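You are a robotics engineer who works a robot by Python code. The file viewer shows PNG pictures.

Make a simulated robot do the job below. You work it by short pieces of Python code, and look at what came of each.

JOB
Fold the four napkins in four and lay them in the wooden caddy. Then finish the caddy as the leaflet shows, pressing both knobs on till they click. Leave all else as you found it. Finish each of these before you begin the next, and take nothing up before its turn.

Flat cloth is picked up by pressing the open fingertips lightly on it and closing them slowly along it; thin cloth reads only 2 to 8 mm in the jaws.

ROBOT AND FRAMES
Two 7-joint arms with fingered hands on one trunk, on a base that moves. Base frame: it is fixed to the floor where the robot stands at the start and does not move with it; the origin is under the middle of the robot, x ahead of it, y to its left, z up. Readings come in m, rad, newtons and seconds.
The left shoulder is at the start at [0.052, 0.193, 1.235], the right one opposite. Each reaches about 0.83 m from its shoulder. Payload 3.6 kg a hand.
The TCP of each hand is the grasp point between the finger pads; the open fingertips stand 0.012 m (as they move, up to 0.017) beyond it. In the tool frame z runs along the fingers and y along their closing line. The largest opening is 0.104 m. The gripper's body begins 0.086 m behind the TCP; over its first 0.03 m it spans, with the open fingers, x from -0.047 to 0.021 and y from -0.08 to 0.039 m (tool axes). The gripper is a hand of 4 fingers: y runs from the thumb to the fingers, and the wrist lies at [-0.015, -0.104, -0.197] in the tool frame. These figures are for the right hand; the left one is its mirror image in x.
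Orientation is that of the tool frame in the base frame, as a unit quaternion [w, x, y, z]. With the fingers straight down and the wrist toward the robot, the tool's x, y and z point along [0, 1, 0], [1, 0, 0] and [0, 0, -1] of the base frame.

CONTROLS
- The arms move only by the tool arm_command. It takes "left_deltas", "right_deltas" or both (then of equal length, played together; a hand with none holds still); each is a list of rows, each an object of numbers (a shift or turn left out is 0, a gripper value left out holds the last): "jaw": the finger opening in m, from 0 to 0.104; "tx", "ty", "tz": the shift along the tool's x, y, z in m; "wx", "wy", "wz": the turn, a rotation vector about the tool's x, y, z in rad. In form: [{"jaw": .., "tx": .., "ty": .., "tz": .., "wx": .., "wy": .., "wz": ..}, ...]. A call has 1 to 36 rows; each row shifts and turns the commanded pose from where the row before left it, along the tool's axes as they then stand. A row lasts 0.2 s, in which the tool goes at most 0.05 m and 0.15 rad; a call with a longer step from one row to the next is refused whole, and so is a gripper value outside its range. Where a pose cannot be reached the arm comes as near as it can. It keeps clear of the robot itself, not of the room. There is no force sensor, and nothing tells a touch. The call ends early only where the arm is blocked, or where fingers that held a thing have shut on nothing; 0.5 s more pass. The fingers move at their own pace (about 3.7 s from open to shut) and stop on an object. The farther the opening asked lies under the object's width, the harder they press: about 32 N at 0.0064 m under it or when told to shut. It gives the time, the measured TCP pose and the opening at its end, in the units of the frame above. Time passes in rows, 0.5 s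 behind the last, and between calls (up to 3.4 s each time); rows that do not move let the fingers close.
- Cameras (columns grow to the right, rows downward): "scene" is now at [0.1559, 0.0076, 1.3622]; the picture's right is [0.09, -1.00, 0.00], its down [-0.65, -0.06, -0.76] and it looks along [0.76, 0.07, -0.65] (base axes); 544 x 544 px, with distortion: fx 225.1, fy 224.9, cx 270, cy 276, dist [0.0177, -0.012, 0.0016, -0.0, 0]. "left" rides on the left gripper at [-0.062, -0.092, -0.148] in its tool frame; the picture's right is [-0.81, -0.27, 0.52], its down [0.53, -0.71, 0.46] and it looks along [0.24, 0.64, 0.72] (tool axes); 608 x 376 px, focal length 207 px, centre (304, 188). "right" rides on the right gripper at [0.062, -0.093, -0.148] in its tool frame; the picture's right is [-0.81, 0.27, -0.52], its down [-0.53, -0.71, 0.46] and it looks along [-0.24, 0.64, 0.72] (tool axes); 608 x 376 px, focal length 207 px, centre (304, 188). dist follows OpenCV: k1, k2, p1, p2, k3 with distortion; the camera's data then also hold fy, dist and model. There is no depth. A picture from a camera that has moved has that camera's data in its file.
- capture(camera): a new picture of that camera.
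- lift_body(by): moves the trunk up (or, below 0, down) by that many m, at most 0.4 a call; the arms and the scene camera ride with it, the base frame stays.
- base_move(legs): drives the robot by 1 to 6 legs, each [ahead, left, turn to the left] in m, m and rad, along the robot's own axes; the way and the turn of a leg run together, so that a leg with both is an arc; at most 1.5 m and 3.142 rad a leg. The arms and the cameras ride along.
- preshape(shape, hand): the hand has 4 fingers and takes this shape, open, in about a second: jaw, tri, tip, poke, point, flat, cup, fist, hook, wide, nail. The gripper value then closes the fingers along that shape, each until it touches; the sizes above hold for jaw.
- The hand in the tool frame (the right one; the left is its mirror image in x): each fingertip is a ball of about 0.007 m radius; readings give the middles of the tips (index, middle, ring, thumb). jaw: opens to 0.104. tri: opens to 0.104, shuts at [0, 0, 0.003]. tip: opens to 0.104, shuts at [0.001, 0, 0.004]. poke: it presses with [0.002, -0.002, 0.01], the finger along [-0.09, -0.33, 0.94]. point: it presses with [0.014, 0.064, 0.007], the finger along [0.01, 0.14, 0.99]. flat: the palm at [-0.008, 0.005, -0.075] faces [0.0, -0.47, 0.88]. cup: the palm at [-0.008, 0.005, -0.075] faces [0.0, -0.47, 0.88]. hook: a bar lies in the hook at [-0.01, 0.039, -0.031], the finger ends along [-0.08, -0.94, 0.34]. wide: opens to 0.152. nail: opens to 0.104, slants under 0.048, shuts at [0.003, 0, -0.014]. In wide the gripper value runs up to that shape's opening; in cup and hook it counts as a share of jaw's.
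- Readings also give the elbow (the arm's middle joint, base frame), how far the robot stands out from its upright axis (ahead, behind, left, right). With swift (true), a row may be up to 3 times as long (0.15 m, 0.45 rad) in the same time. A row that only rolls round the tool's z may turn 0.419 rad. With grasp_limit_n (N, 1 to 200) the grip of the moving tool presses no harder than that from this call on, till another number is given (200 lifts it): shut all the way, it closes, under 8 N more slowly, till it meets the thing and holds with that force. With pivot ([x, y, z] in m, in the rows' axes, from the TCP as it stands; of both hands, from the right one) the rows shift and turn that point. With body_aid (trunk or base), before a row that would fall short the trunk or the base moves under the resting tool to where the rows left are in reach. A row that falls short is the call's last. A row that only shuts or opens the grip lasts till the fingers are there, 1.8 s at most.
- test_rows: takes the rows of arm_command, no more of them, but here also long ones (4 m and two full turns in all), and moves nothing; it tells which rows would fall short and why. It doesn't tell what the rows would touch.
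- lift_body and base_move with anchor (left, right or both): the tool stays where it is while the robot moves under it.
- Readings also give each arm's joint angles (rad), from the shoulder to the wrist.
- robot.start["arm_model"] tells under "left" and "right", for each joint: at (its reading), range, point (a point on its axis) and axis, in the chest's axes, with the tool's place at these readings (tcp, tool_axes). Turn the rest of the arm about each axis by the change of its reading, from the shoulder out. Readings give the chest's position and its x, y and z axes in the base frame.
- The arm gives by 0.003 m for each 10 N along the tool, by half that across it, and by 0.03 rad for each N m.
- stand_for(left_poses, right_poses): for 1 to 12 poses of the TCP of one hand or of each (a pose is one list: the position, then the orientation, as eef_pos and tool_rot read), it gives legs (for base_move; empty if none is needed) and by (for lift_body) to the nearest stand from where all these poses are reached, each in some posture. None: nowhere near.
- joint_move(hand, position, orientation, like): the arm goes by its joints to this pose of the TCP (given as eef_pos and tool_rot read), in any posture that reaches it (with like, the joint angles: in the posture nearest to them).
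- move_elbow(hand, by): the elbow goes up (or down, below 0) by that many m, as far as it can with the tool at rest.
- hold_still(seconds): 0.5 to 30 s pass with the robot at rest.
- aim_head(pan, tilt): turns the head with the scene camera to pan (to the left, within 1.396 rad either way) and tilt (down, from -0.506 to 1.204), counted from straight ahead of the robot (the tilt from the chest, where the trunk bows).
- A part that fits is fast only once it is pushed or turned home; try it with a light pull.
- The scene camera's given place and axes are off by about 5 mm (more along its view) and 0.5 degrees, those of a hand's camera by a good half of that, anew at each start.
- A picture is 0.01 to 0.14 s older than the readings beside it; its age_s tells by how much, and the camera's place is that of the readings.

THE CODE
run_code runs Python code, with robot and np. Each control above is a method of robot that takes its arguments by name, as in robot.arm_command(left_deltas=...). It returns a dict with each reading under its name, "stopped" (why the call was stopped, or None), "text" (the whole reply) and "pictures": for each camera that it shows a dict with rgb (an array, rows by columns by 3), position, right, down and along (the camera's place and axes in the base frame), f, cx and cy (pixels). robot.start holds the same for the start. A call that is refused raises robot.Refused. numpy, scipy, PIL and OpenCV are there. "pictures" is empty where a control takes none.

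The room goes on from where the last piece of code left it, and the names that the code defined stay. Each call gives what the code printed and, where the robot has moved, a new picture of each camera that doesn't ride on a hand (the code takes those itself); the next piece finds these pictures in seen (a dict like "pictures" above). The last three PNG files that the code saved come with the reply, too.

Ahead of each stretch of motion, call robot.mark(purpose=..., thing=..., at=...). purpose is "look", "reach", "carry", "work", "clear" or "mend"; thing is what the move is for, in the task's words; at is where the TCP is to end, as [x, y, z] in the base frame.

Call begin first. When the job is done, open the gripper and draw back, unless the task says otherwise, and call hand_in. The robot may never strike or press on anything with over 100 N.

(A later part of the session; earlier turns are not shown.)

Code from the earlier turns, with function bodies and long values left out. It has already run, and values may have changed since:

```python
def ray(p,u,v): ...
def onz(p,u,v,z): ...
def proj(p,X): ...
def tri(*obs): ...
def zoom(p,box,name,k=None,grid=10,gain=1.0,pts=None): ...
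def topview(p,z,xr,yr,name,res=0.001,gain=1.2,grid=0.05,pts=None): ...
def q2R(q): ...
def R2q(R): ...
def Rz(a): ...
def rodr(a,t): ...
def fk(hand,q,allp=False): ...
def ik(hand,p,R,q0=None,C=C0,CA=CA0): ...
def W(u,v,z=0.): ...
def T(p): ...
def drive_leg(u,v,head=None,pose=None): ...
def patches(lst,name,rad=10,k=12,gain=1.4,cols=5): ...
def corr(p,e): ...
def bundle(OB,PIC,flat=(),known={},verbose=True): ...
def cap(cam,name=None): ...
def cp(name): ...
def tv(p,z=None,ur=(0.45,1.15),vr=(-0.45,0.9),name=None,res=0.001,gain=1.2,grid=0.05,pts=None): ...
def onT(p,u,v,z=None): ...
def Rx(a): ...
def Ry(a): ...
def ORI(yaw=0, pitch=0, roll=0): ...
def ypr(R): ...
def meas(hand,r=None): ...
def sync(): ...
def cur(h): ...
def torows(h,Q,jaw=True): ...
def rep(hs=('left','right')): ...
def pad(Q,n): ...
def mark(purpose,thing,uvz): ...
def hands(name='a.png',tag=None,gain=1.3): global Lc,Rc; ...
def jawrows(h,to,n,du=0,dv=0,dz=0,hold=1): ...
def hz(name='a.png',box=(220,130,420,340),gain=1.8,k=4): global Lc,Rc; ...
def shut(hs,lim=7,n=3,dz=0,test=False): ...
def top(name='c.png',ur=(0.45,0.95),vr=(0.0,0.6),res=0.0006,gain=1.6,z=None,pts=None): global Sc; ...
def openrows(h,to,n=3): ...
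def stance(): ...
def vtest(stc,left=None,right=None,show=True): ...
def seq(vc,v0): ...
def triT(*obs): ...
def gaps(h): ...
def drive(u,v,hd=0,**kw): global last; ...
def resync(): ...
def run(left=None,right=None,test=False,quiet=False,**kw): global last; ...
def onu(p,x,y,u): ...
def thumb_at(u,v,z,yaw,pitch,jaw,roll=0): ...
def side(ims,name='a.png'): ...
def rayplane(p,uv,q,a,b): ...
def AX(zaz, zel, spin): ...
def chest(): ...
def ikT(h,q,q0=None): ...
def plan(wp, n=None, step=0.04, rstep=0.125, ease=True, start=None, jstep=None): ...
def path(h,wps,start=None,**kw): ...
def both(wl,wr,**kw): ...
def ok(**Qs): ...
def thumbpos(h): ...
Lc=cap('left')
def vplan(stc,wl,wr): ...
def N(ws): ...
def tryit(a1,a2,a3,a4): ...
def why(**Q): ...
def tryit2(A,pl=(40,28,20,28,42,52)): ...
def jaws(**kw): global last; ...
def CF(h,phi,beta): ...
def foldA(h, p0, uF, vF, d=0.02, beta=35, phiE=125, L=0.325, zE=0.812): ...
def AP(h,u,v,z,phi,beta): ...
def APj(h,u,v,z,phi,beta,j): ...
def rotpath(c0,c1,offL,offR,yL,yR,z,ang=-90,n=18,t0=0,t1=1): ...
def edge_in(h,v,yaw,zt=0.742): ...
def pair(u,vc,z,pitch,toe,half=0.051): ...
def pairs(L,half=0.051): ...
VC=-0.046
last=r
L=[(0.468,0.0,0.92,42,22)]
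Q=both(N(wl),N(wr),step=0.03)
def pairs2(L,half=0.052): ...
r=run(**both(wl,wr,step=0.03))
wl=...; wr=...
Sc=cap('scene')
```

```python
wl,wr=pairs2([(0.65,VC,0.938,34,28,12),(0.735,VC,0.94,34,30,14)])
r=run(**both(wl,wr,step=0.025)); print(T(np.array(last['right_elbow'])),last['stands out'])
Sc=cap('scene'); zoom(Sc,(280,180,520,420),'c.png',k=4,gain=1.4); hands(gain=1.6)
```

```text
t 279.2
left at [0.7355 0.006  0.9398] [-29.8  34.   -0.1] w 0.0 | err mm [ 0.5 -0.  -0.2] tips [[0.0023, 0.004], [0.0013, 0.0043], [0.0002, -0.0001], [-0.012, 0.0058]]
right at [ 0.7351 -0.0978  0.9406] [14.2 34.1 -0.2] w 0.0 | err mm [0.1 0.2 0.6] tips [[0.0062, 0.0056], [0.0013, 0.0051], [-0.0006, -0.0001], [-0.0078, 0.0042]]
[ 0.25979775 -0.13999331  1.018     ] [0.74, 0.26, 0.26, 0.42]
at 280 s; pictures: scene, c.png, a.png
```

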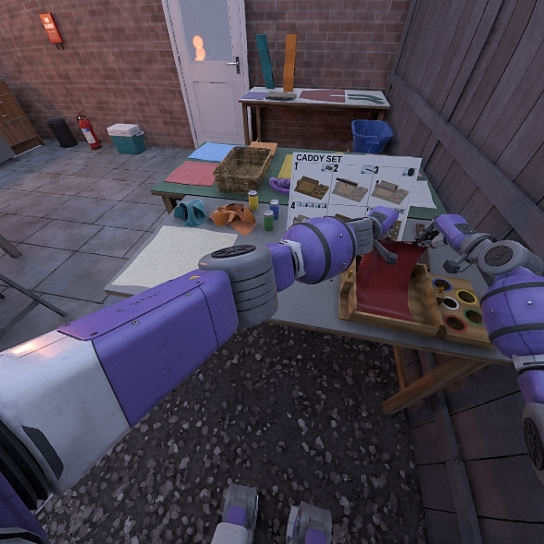

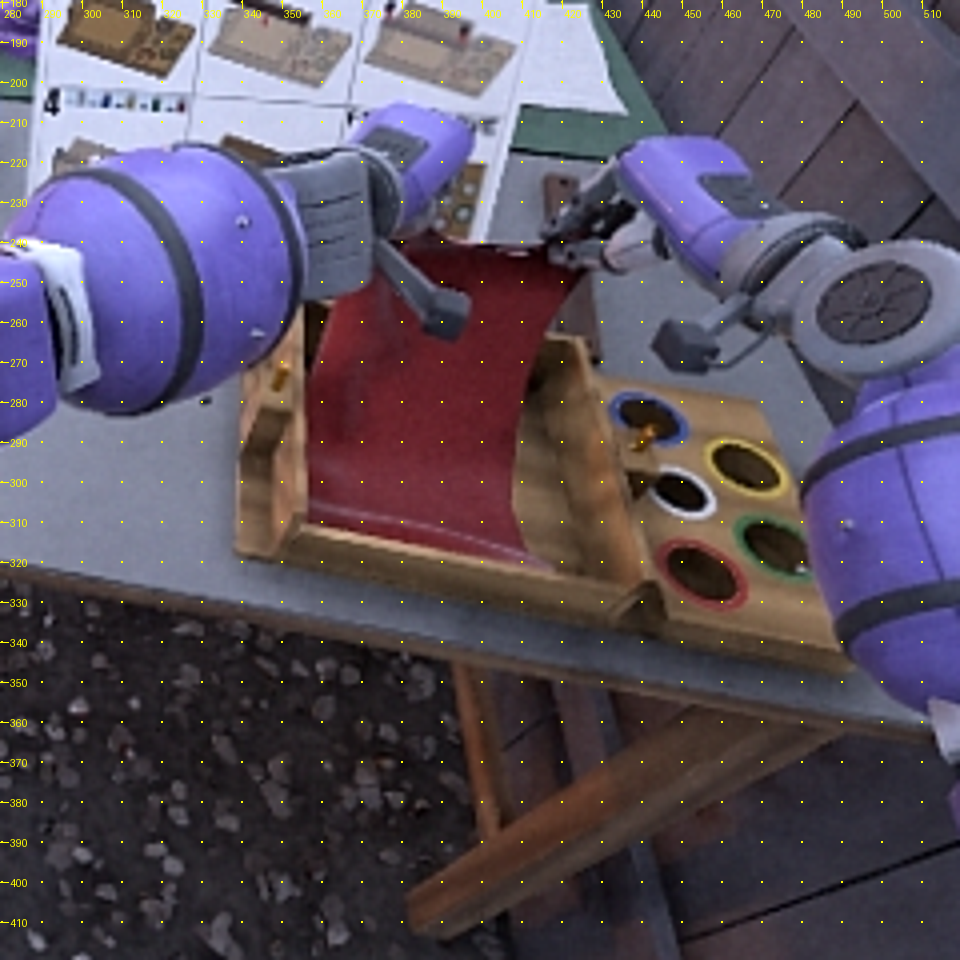

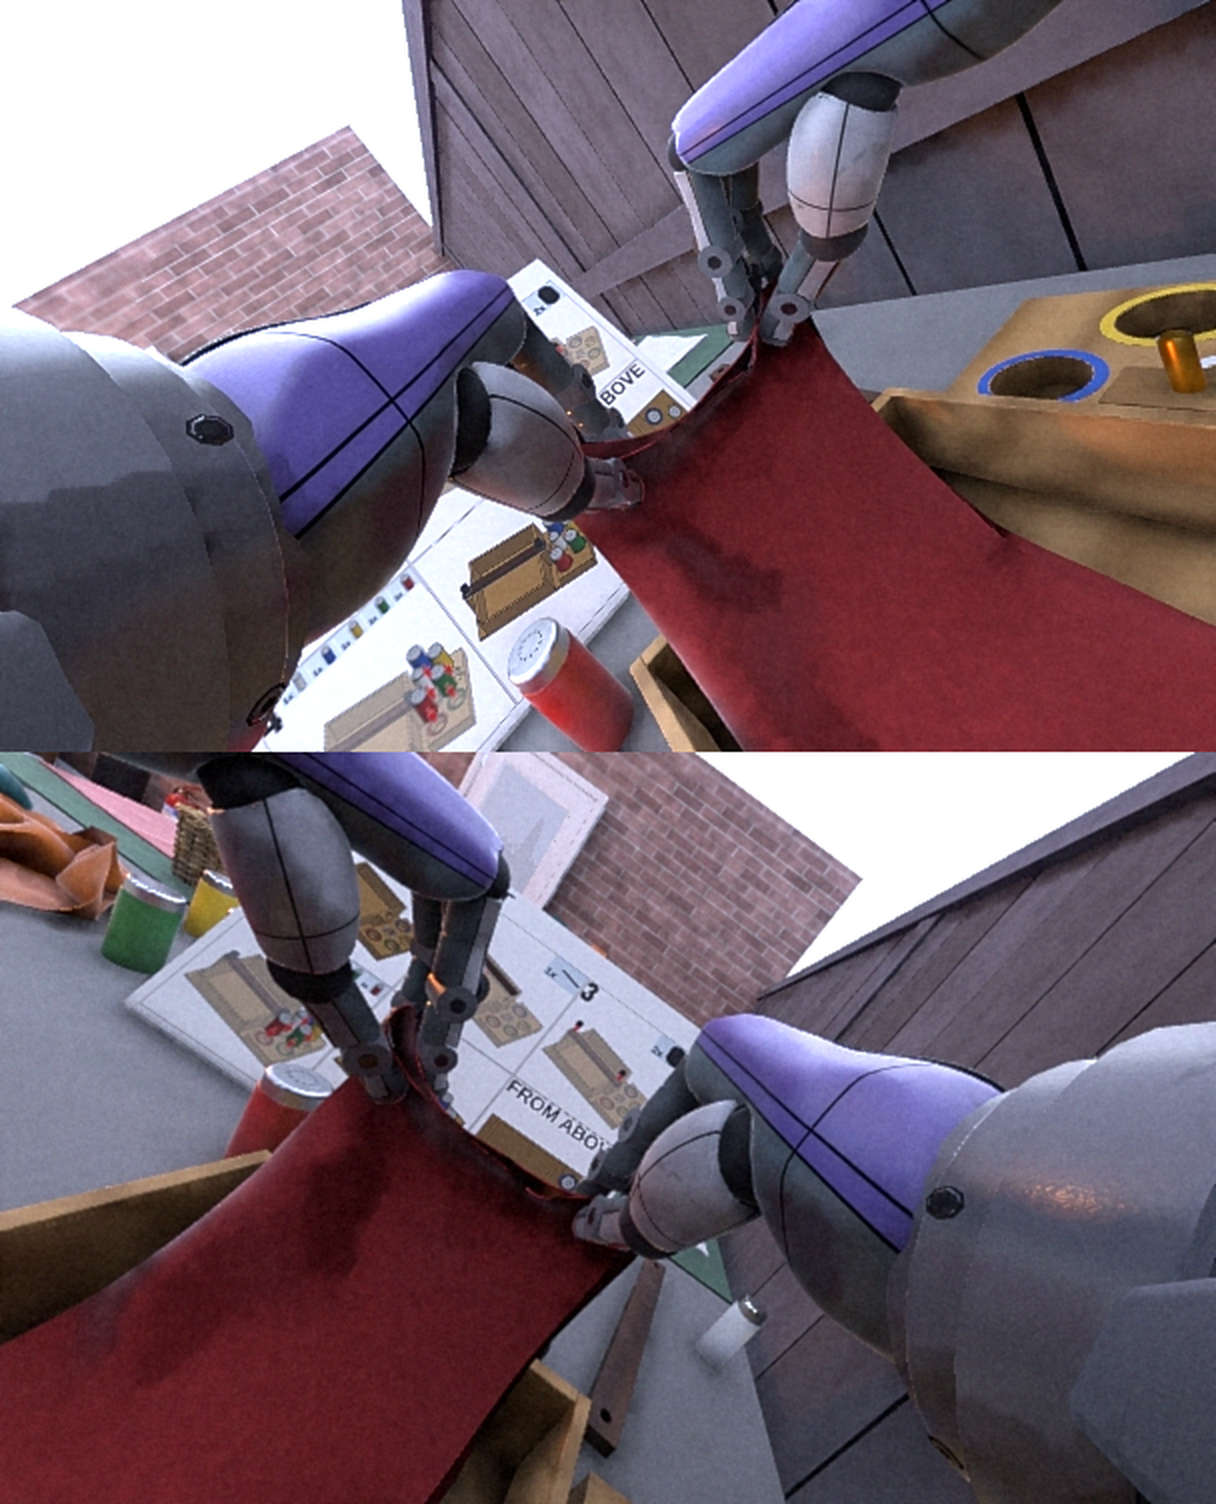

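```python
zoom(Sc,(340,275,450,340),'c.png',k=11,gain=1.7)
tv(Sc,0.795,(0.50,0.78),(-0.2,0.1),'b.png',0.0003,1.7)
print(onT(Lc,500,267,0.796),onT(Lc,605,313,0.796))
```

```text
[ 0.6846 -0.1098  0.796 ] [ 0.6242 -0.1     0.796 ]
at 280 s; pictures: c.png, b.png
```

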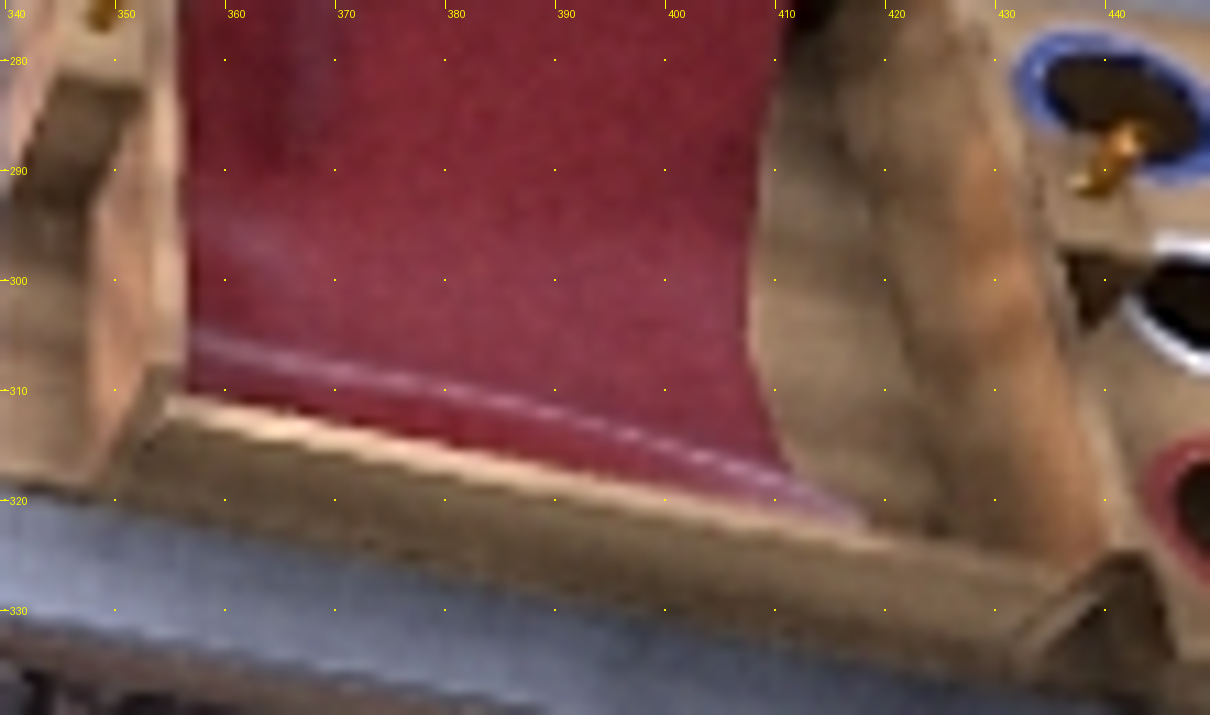

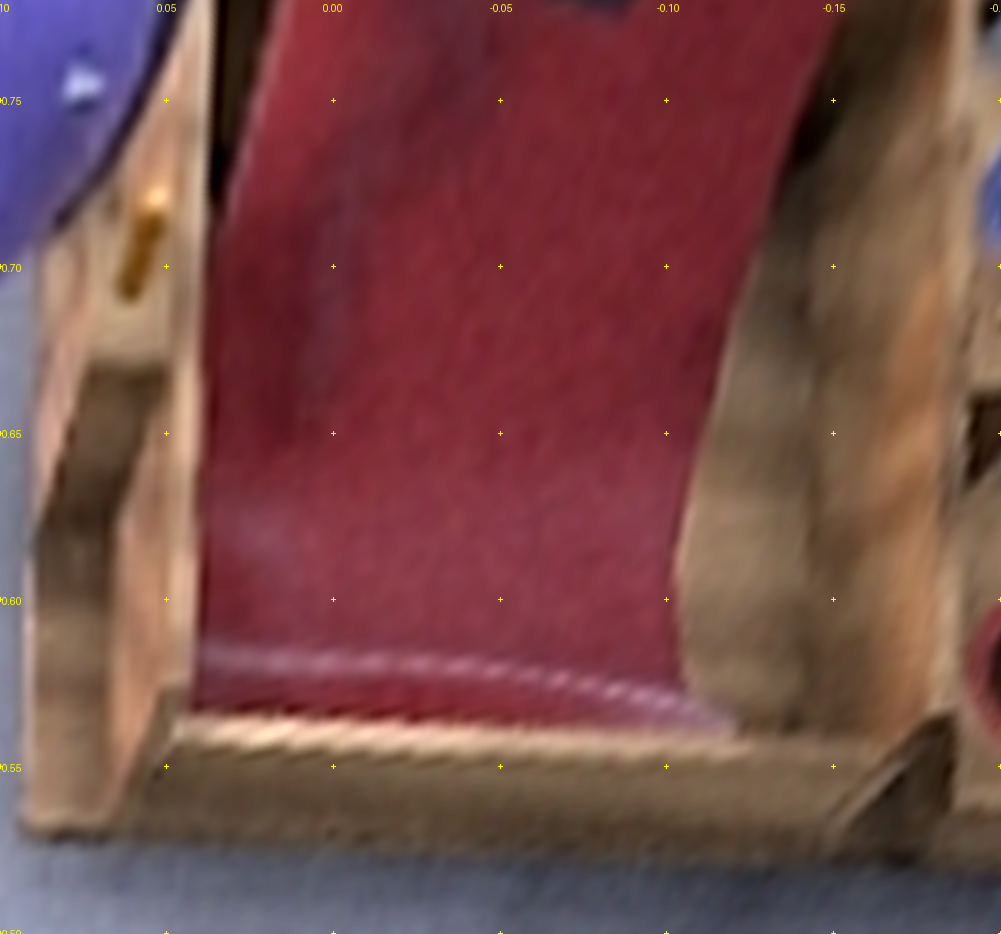

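```python
wl,wr=pairs2([(0.758,VC-0.004,0.942,39,30,14)])
Q=both(wl,wr,step=0.012); why(**Q)
r=run(**Q)
Sc=cap('scene'); zoom(Sc,(340,255,450,340),'c.png',k=11,gain=1.7); tv(Sc,0.795,(0.50,0.78),(-0.2,0.1),'b.png',0.0003,1.7)
```

```text
left hand would fall short: row 3 (row 3: the arm is stretched; short by 0.008 m and 0.035 rad; the last pose is in reach with the trunk moved by -0.15 m; with body_aid the robot looks for a place from which the rows are in reach)
NOT RUN: left hand would fall short: row 3 (row 3: the arm is stretched; short by 0.008 m and 0.035 rad; the last pose is in reach with the trunk moved by -0.15 m; with body_aid the robot looks for a place from which the rows are in reach)
Traceback (most recent call last):
  File "code139", line 3, in <module>
    r=run(**Q)
  File "code38", line 16, in run
    if 'short' in t: print('NOT RUN:',t);raise RuntimeError('unreachable')
                                         ^^^^^^^^^^^^^^^^^^^^^^^^^^^^^^^^^
RuntimeError: unreachable
at 280 s; pictures: scene
```

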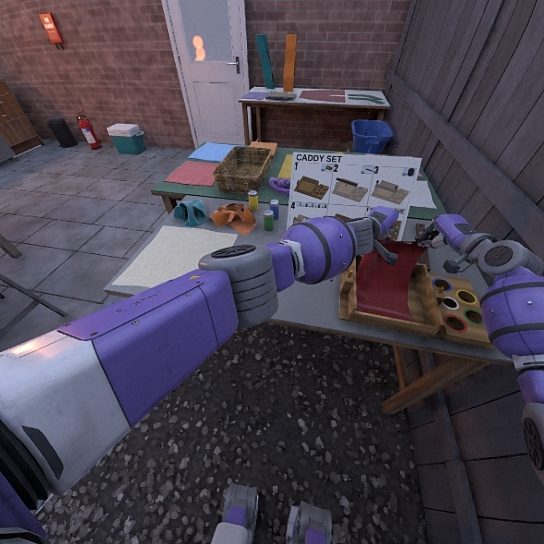

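```python
wl,wr=pairs2([(0.742,VC-0.002,0.962,34,30,14)])
Q=both(wl,wr,step=0.012)
r=run(**Q)
Sc=cap('scene'); zoom(Sc,(340,255,450,340),'c.png',k=11,gain=1.7); tv(Sc,0.795,(0.50,0.78),(-0.2,0.1),'b.png',0.0003,1.7)
```

```text
t 280.8
left at [0.7417 0.0035 0.961 ] [-29.8  34.    0.1] w 0.0 | err mm [-0.3 -0.5 -1. ] tips [[0.0023, 0.004], [0.0013, 0.0043], [0.0002, -0.0001], [-0.012, 0.0058]]
right at [ 0.7419 -0.1005  0.9622] [14.1 34.1 -0.1] w 0.0 | err mm [-0.1 -0.5  0.2] tips [[0.0055, 0.0051], [0.0013, 0.0051], [-0.0006, -0.0001], [-0.0093, 0.0041]]
at 281 s; pictures: scene, c.png, b.png
```

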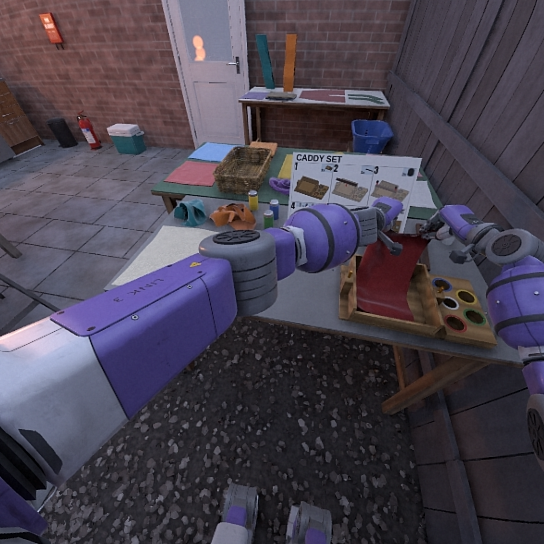

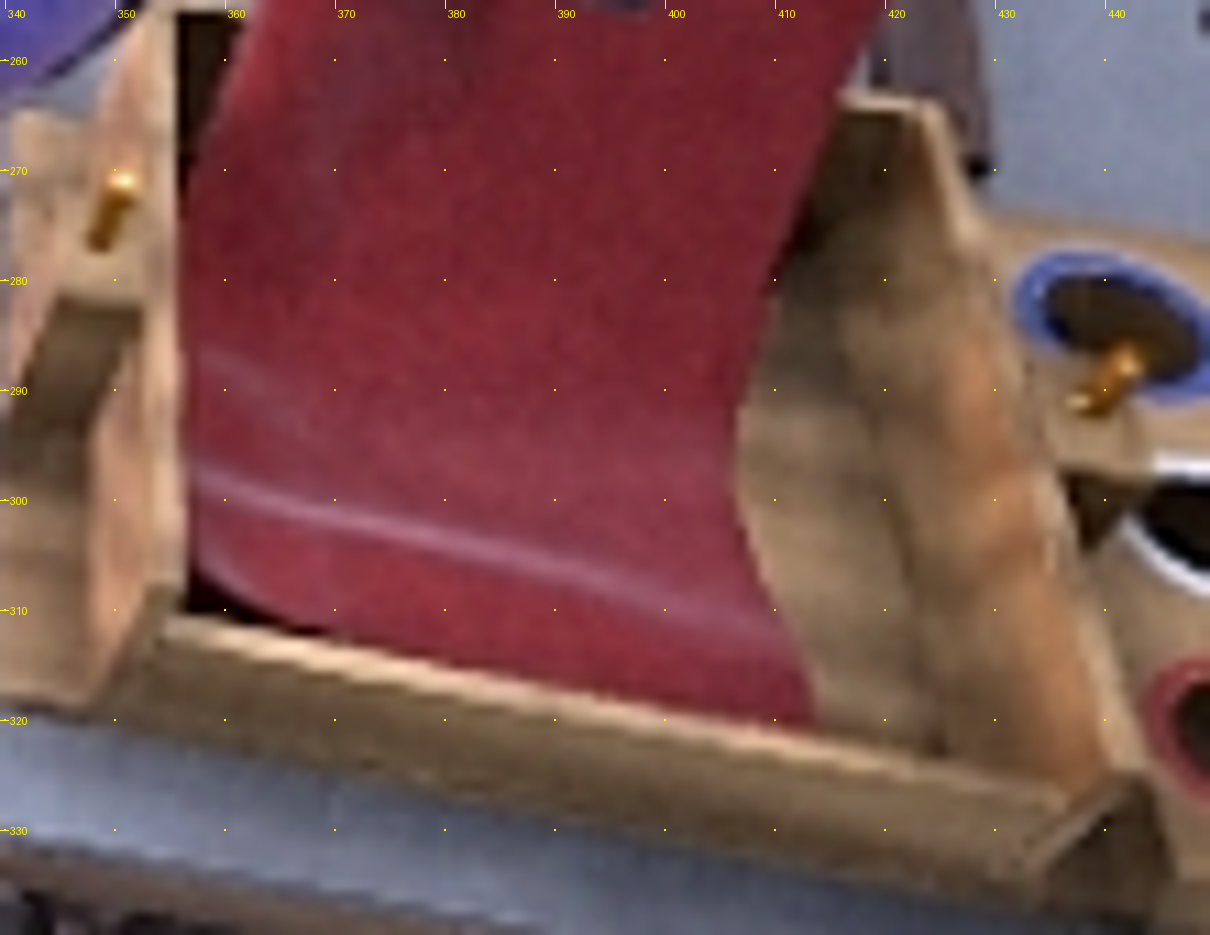

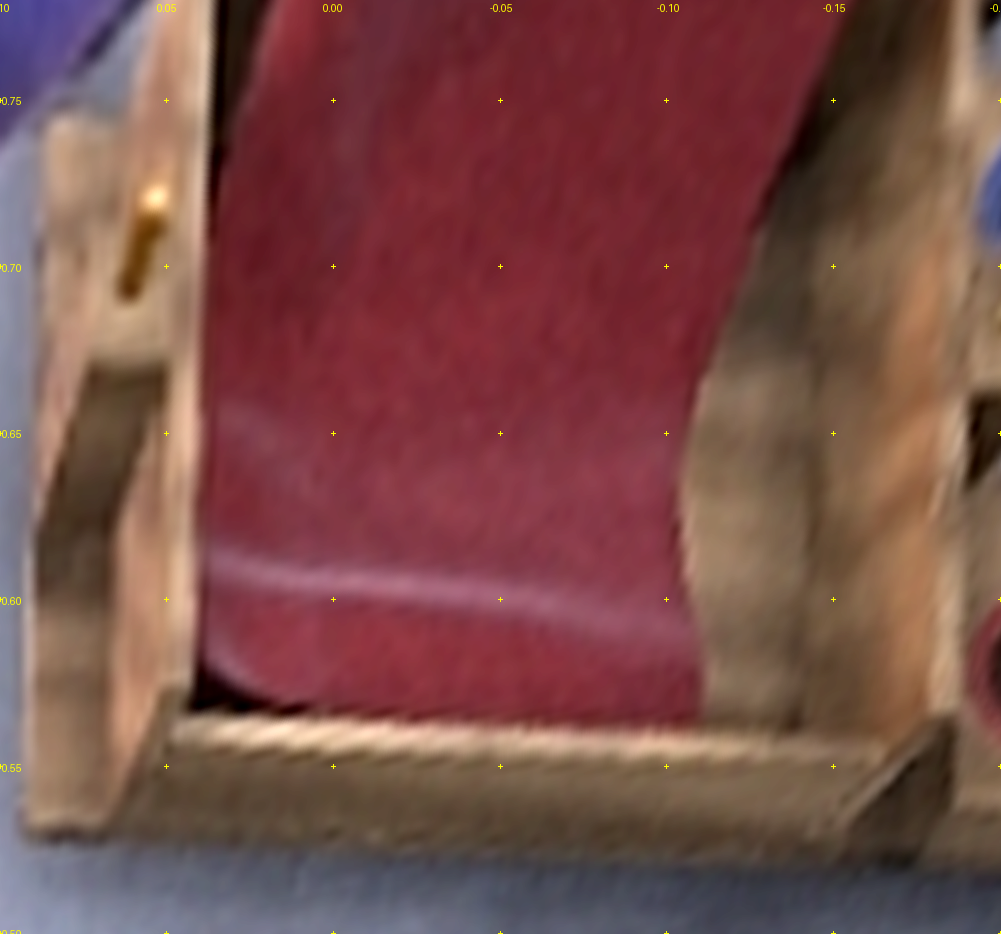

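```python
mark('work','red napkin',(0.60,0.01,0.833))
wl,wr=pairs2([(0.708,VC+0.002,0.935,28,28,14),(0.657,VC+0.006,0.89,32,27,15),(0.606,VC+0.01,0.838,44,26,16)])
Q=both(wl,wr,step=0.018); why(**Q)
r=run(**Q); print(T(np.array(last['right_elbow'])),last['stands out'])
Sc=cap('scene'); zoom(Sc,(330,240,460,350),'c.png',k=8,gain=1.6); hands(gain=1.6)
```

```text
every row is in reach
t 284.1
left at [0.6059 0.0155 0.8373] [-26.   44.   -0.2] w 0.0 | err mm [-0.1 -0.5 -0.7] tips [[0.0043, 0.0035], [0.0023, 0.0055], [0.0002, -0.0001], [-0.0123, 0.0052]]
right at [ 0.6059 -0.0878  0.8375] [16.2 43.9 -0.1] w 0.0 | err mm [-0.1  0.2 -0.5] tips [[0.0055, 0.0051], [0.0013, 0.0051], [-0.0006, -0.0001], [-0.0093, 0.0041]]
[ 0.12214905 -0.15052112  0.958     ] [0.61, 0.26, 0.26, 0.42]
at 284 s; pictures: scene, c.png, a.png
```

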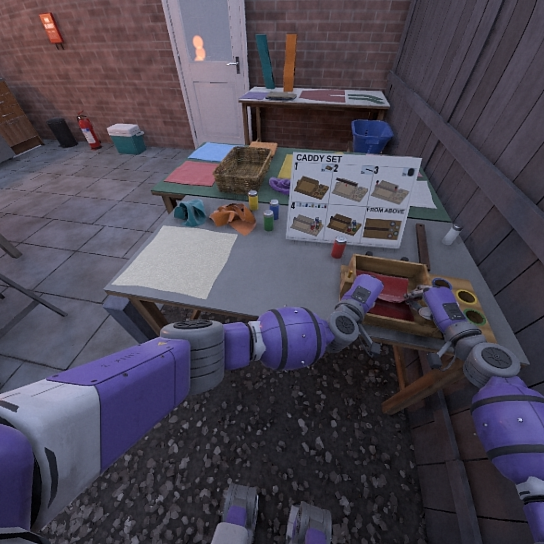

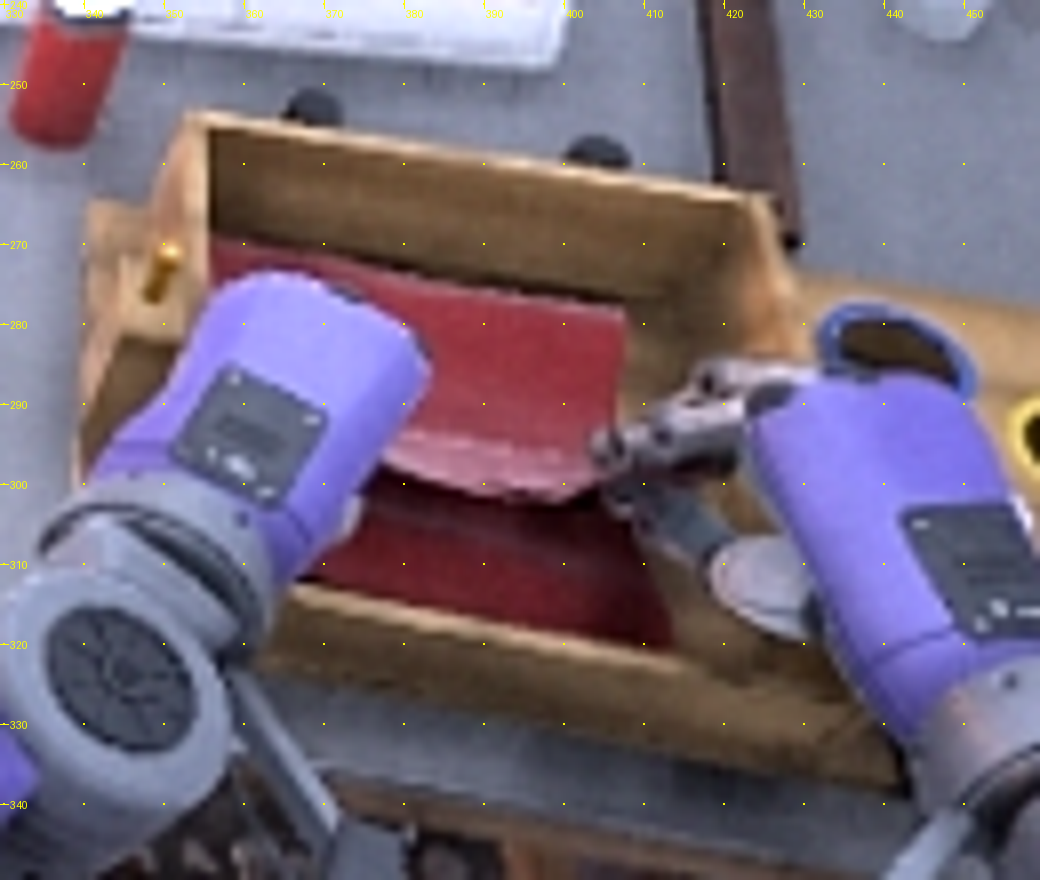

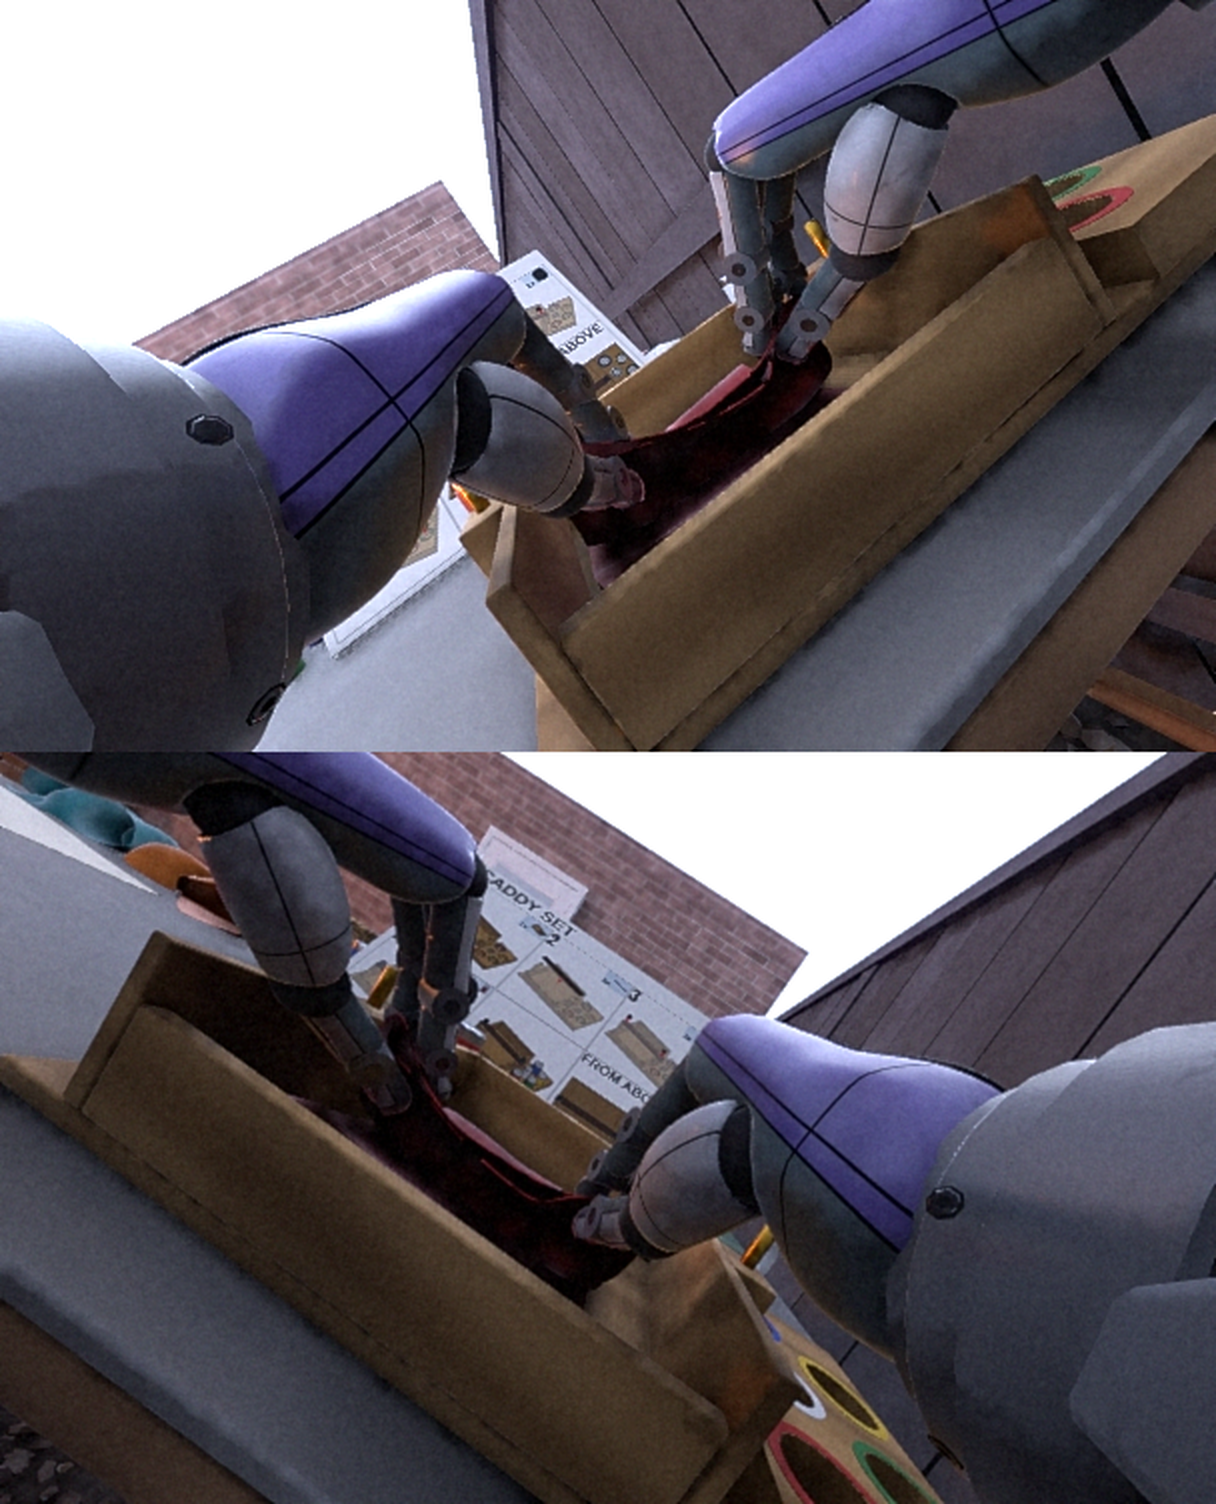

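```python
for z in (0.805,0.815): print(onT(Sc,360,269.5,z),onT(Sc,385,275,z),onT(Sc,407,278,z))
print(onT(Sc,413,320,0.797),onT(Sc,406.5,298,0.797))
print(triT((Lc,370,183),(Sc,407,278)))
```

```text
[0.7232 0.0266 0.805 ] [ 0.7141 -0.0499  0.805 ] [ 0.7146 -0.1159  0.805 ]
[0.713 0.03  0.815] [ 0.7041 -0.0451  0.815 ] [ 0.7045 -0.1098  0.815 ]
[ 0.5637 -0.1071  0.797 ] [ 0.639 -0.104  0.797]
(array([ 0.7136, -0.116 ,  0.8058]), [0.0007, 0.0007])
at 284 s; pictures: none, as the robot has not moved
```

```python
wl,wr=pairs2([(0.592,VC+0.01,0.836,45,26,16)])
Q=both(wl,wr,step=0.01); r=run(**Q,quiet=True)
mark('clear','red napkin',(0.52,0.04,0.90))
oL=openrows('left',0.02,1); oR=openrows('right',0.02,1)
vc=VC+0.01
wl=[[0.575,vc+0.058,0.848,-26,45,0,0.026],[0.55,vc+0.07,0.868,-26,45,0,0.032],[0.51,vc+0.12,0.92,-26,45,0,0.04]]
wr=[[0.575,vc-0.056,0.848,16,45,0,0.026],[0.55,vc-0.062,0.868,16,45,0,0.032],[0.51,vc-0.06,0.92,14,45,0,0.04]]
Q=both(wl,wr,step=0.03)
for h in Q:
    for row in Q[h]: row[6]=max(row[6],0.023)
Q={'left':np.vstack([oL,Q['left']]),'right':np.vstack([oR,Q['right']])}
r=run(**Q); print(T(np.array(last['right_elbow'])),last['stands out'])
Sc=cap('scene'); zoom(Sc,(330,240,460,350),'c.png',k=8,gain=1.6); hands(gain=1.6)
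```

```text
t 287.6
left at [0.51   0.0839 0.9193] [-26.1  44.9   0. ] w 0.04 | err mm [ 0.  -0.1 -0.7] tips [[0.0275, 0.0044], [0.0272, 0.0032], [0.0282, 0.0007], [-0.0278, 0.0032]]
right at [ 0.5096 -0.0962  0.9192] [14.  45.1  0.1] w 0.0385 | err mm [-0.4 -0.2 -0.8] tips [[0.0273, 0.0036], [0.0277, 0.0041], [0.0275, 0.0011], [-0.0271, 0.0029]]
[ 0.05970402 -0.2808922   1.081     ] [0.53, 0.26, 0.35, 0.54]
at 288 s; pictures: scene, c.png, a.png
```

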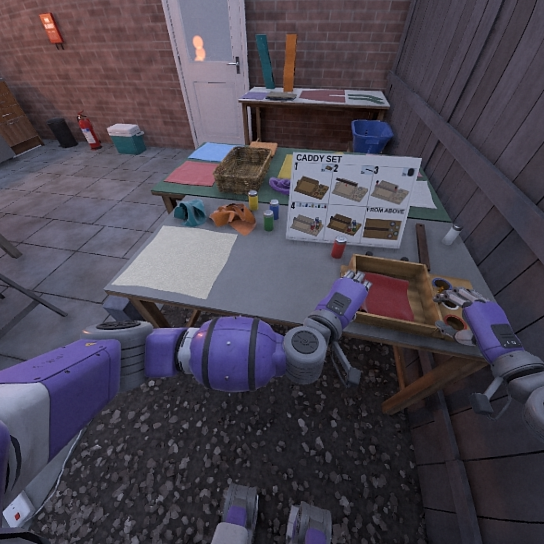

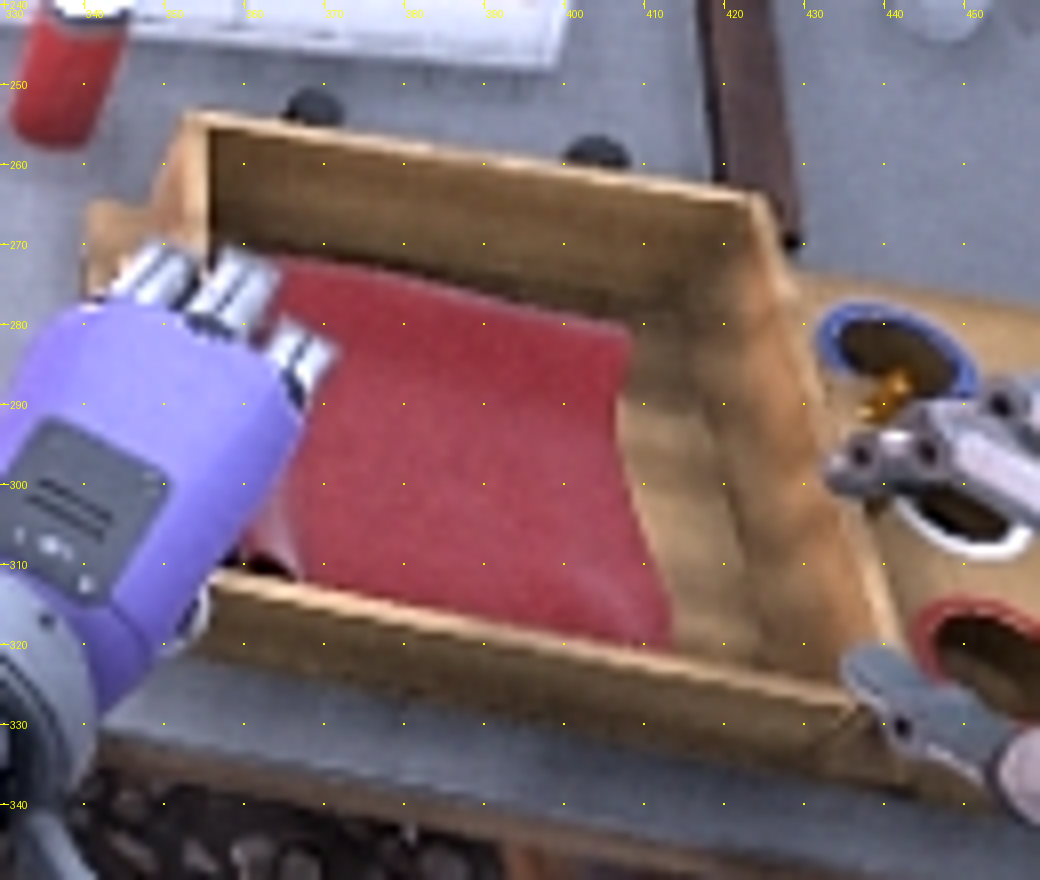

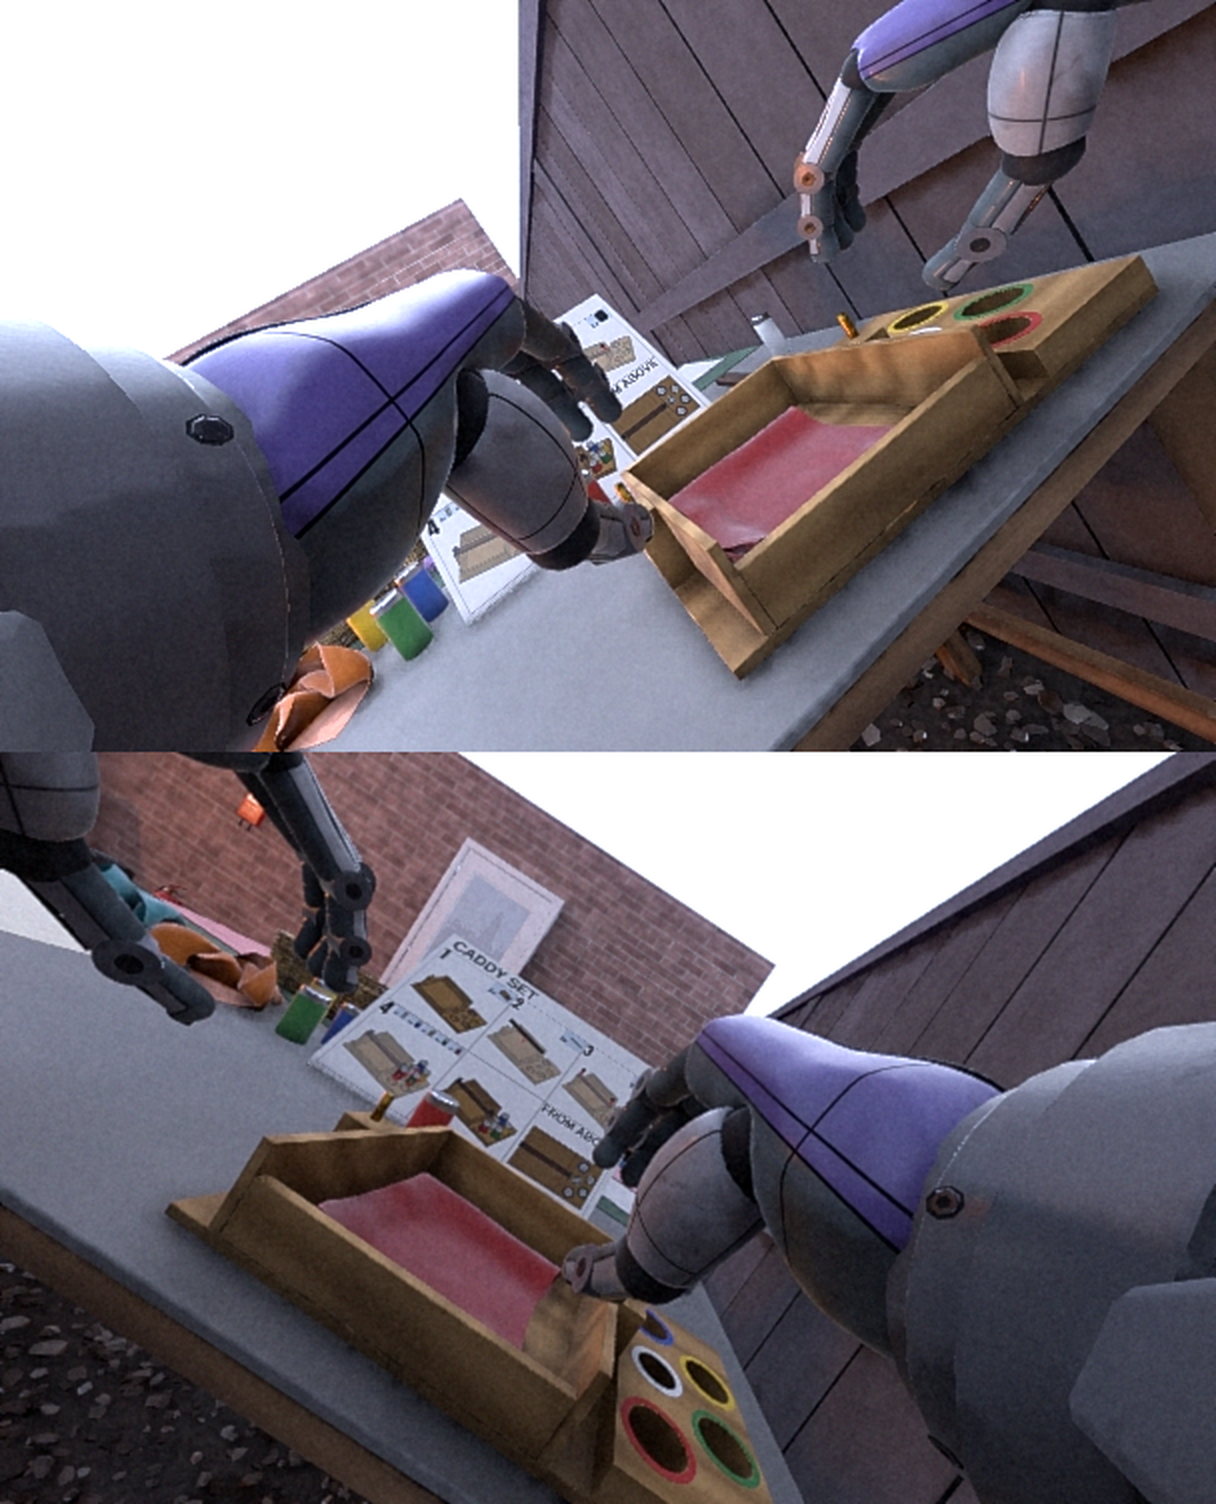

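```python
zoom(Sc,(0,190,280,544),'c.png',k=3,gain=1.5,grid=20)
tv(Sc,0.784,(0.45,1.12),(0.25,0.9),'b.png',0.0007,1.0)
S0=cp('S0'); zoom(S0,(0,220,200,420),'a.png',k=5,gain=1.5,grid=10)
```

```text
at 288 s; pictures: c.png, b.png, a.png
```

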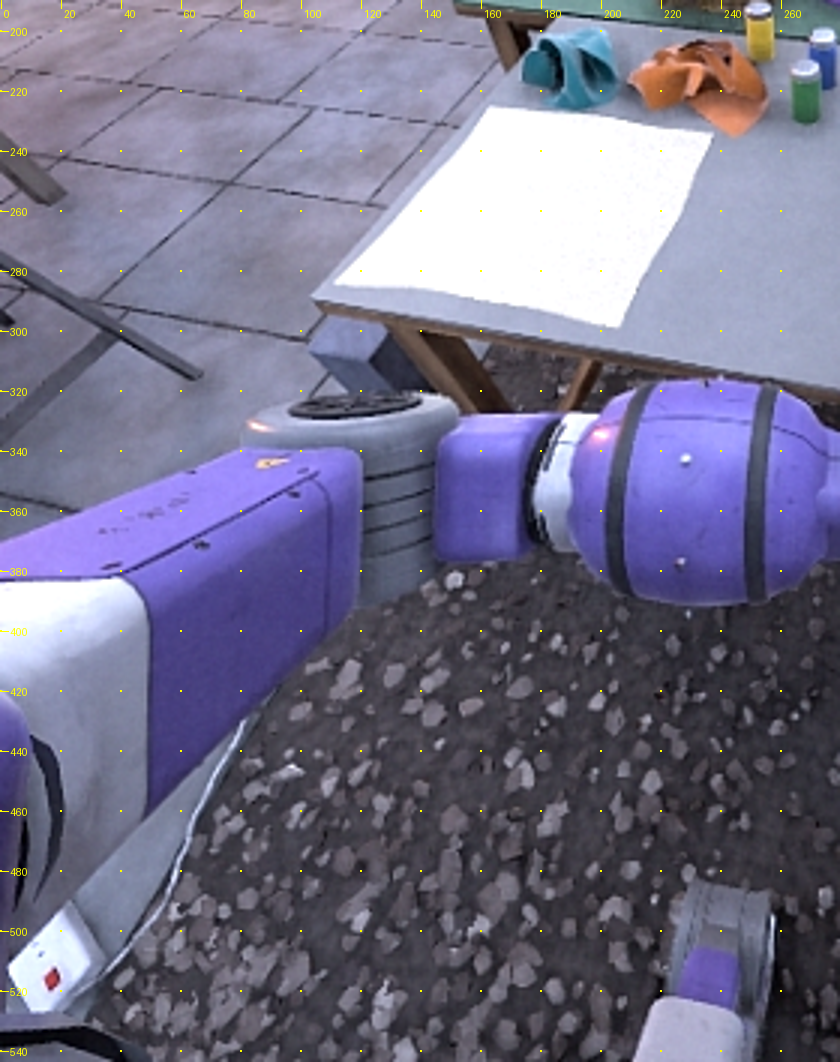

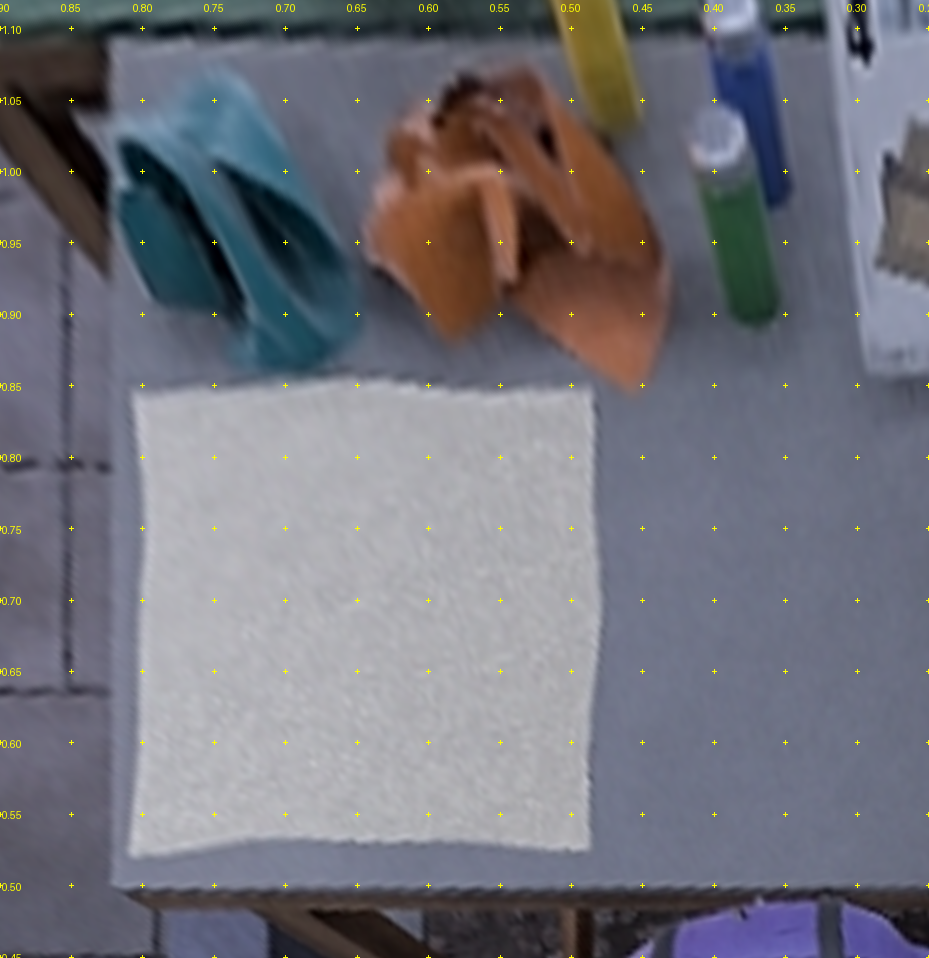

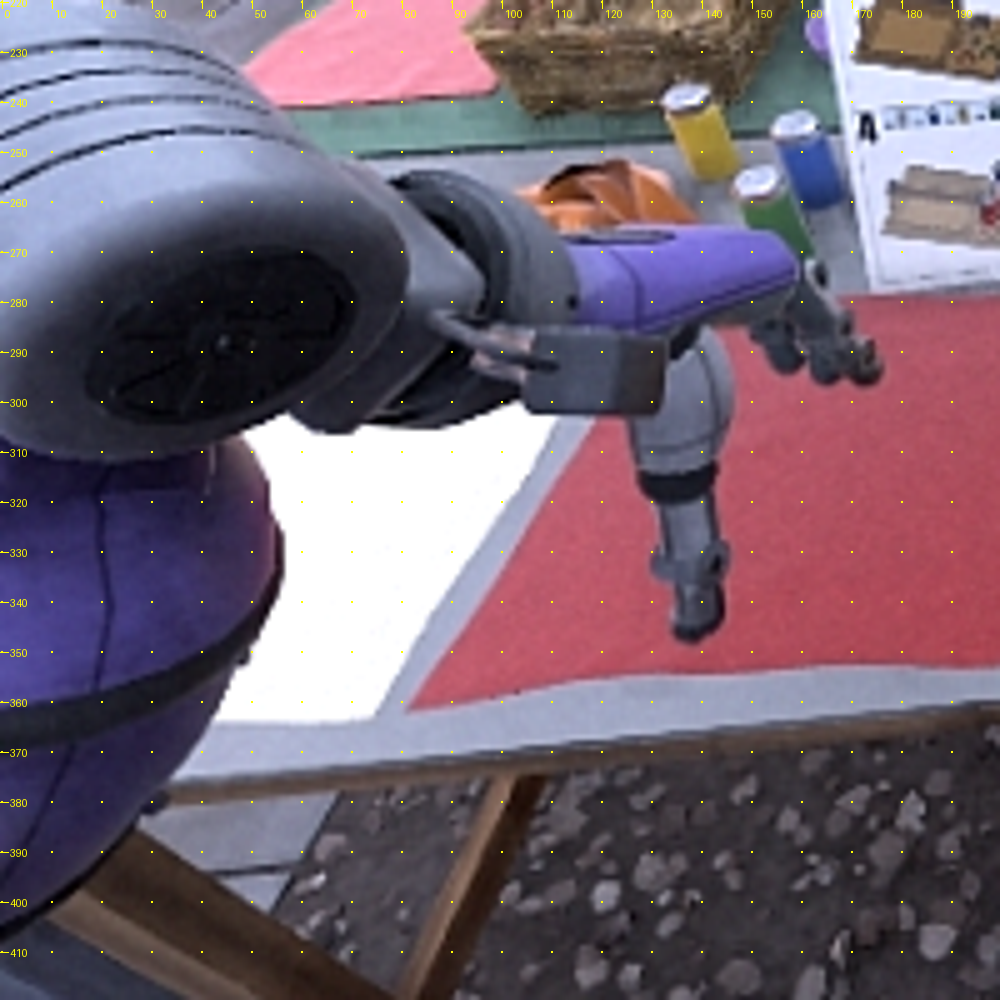

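```python
mark('reach','white napkin',(0.62,0.765,0.7905))
r=drive(0.075,0.54,0)
zp=0.7905
def press_drag(a0,b0,a1,b1,yl=-15,yr=15,j=0.085,z=zp):
    pl=[[a0[0]-0.01,a0[1],z+0.04,yl,4,0,j],[*a0,z+0.008,yl,0,0,j],[*a0,z,yl,0,0,j]]
    pr=[[b0[0]-0.01,b0[1],z+0.04,yr,4,0,j],[*b0,z+0.008,yr,0,0,j],[*b0,z,yr,0,0,j]]
    return pl,pr,[[*a1,z,yl,0,0,j]],[[*b1,z,yr,0,0,j]]
pl,pr,dl,dr=press_drag((0.622,0.76),(0.622,0.535),(0.567,0.64),(0.567,0.415),yl=-8,yr=8)
Q=both(pl+dl,pr+dr); why(**Q); print(len(Q['left']))
if ok(**Q):
    r=run(**both(pl,pr))
    mark('work','white napkin',dl[0][:3])
    r=run(**both([[0.60,0.745,zp,-8,0,0,0.085]]+dl,[[0.60,0.52,zp,8,0,0,0.085]]+dr,step=0.02))
    top(ur=(0.42,0.90),vr=(0.28,0.80),res=0.0005,z=0.785,gain=1.1); hands(gain=1.0)
```

```text
stopped None stance [0.078 0.536 0.   ] t 291.3
right hand would fall short: row 7, 8, 9, 10, 11 (row 7: joint 5 at its end (1 is at the shoulder); short by 0.032 m and 0.07 rad; another posture of the arm reaches the last pose; with body_aid the robot looks for a place from which the rows are in reach)
16
at 291 s; pictures: scene
```

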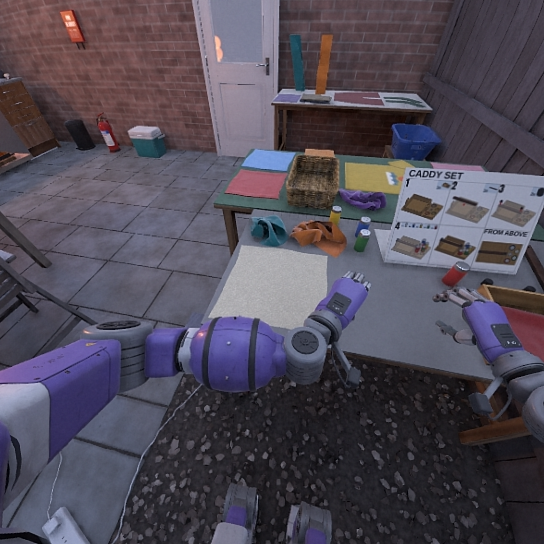

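```python
print(last['right_joint angles'],last['left_joint angles'])
def via(h,rest,other=None,fr=(0.5,0.25),dys=(0,15,-15,30,-30,45),dps=(0,-15,15,-30),drs=(0,20,-20),maxn=3,dz=0.0):
    c=np.array(cur(h),float); g=np.array([x if x is not None else c[i] for i,x in enumerate(rest[0])],float)
    C=sorted([(abs(a)+abs(b)+abs(d),f,a,b,d) for f in fr for a in dys for b in dps for d in drs])
    out=[]
    for _,f,a,b,d in C:
        m=c+(g-c)*f; m[3]+=a; m[4]+=b; m[5]+=d; m[2]+=dz
        w=[list(m)]+rest
        if other is None: Q={h:path(h,w)}
        else:
            o='left' if h=='right' else 'right'; co=np.array(cur(o),float); go=np.array([x if x is not None else co[i] for i,x in enumerate(other[0])],float)
            wo=[list(co+(go-co)*f)]+other
            Q=both(w,wo) if h=='left' else both(wo,w)
        if len(Q[h])<=36 and ok(**Q):
            out.append((w,None if other is None else wo,Q)); print('via',f,a,b,d,len(Q[h]))
            if len(out)>=maxn: break
    return out
V=via('right',pr+dr,pl+dl,maxn=2)
```

```text
[0.11, 1.094, -0.291, 2.0, 2.033, 0.312, -1.091] [1.045, 0.407, -1.431, 1.894, -0.672, -0.974, 1.452]
via 0.25 15 15 0 18
via 0.25 30 0 0 19
at 291 s; pictures: scene
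```

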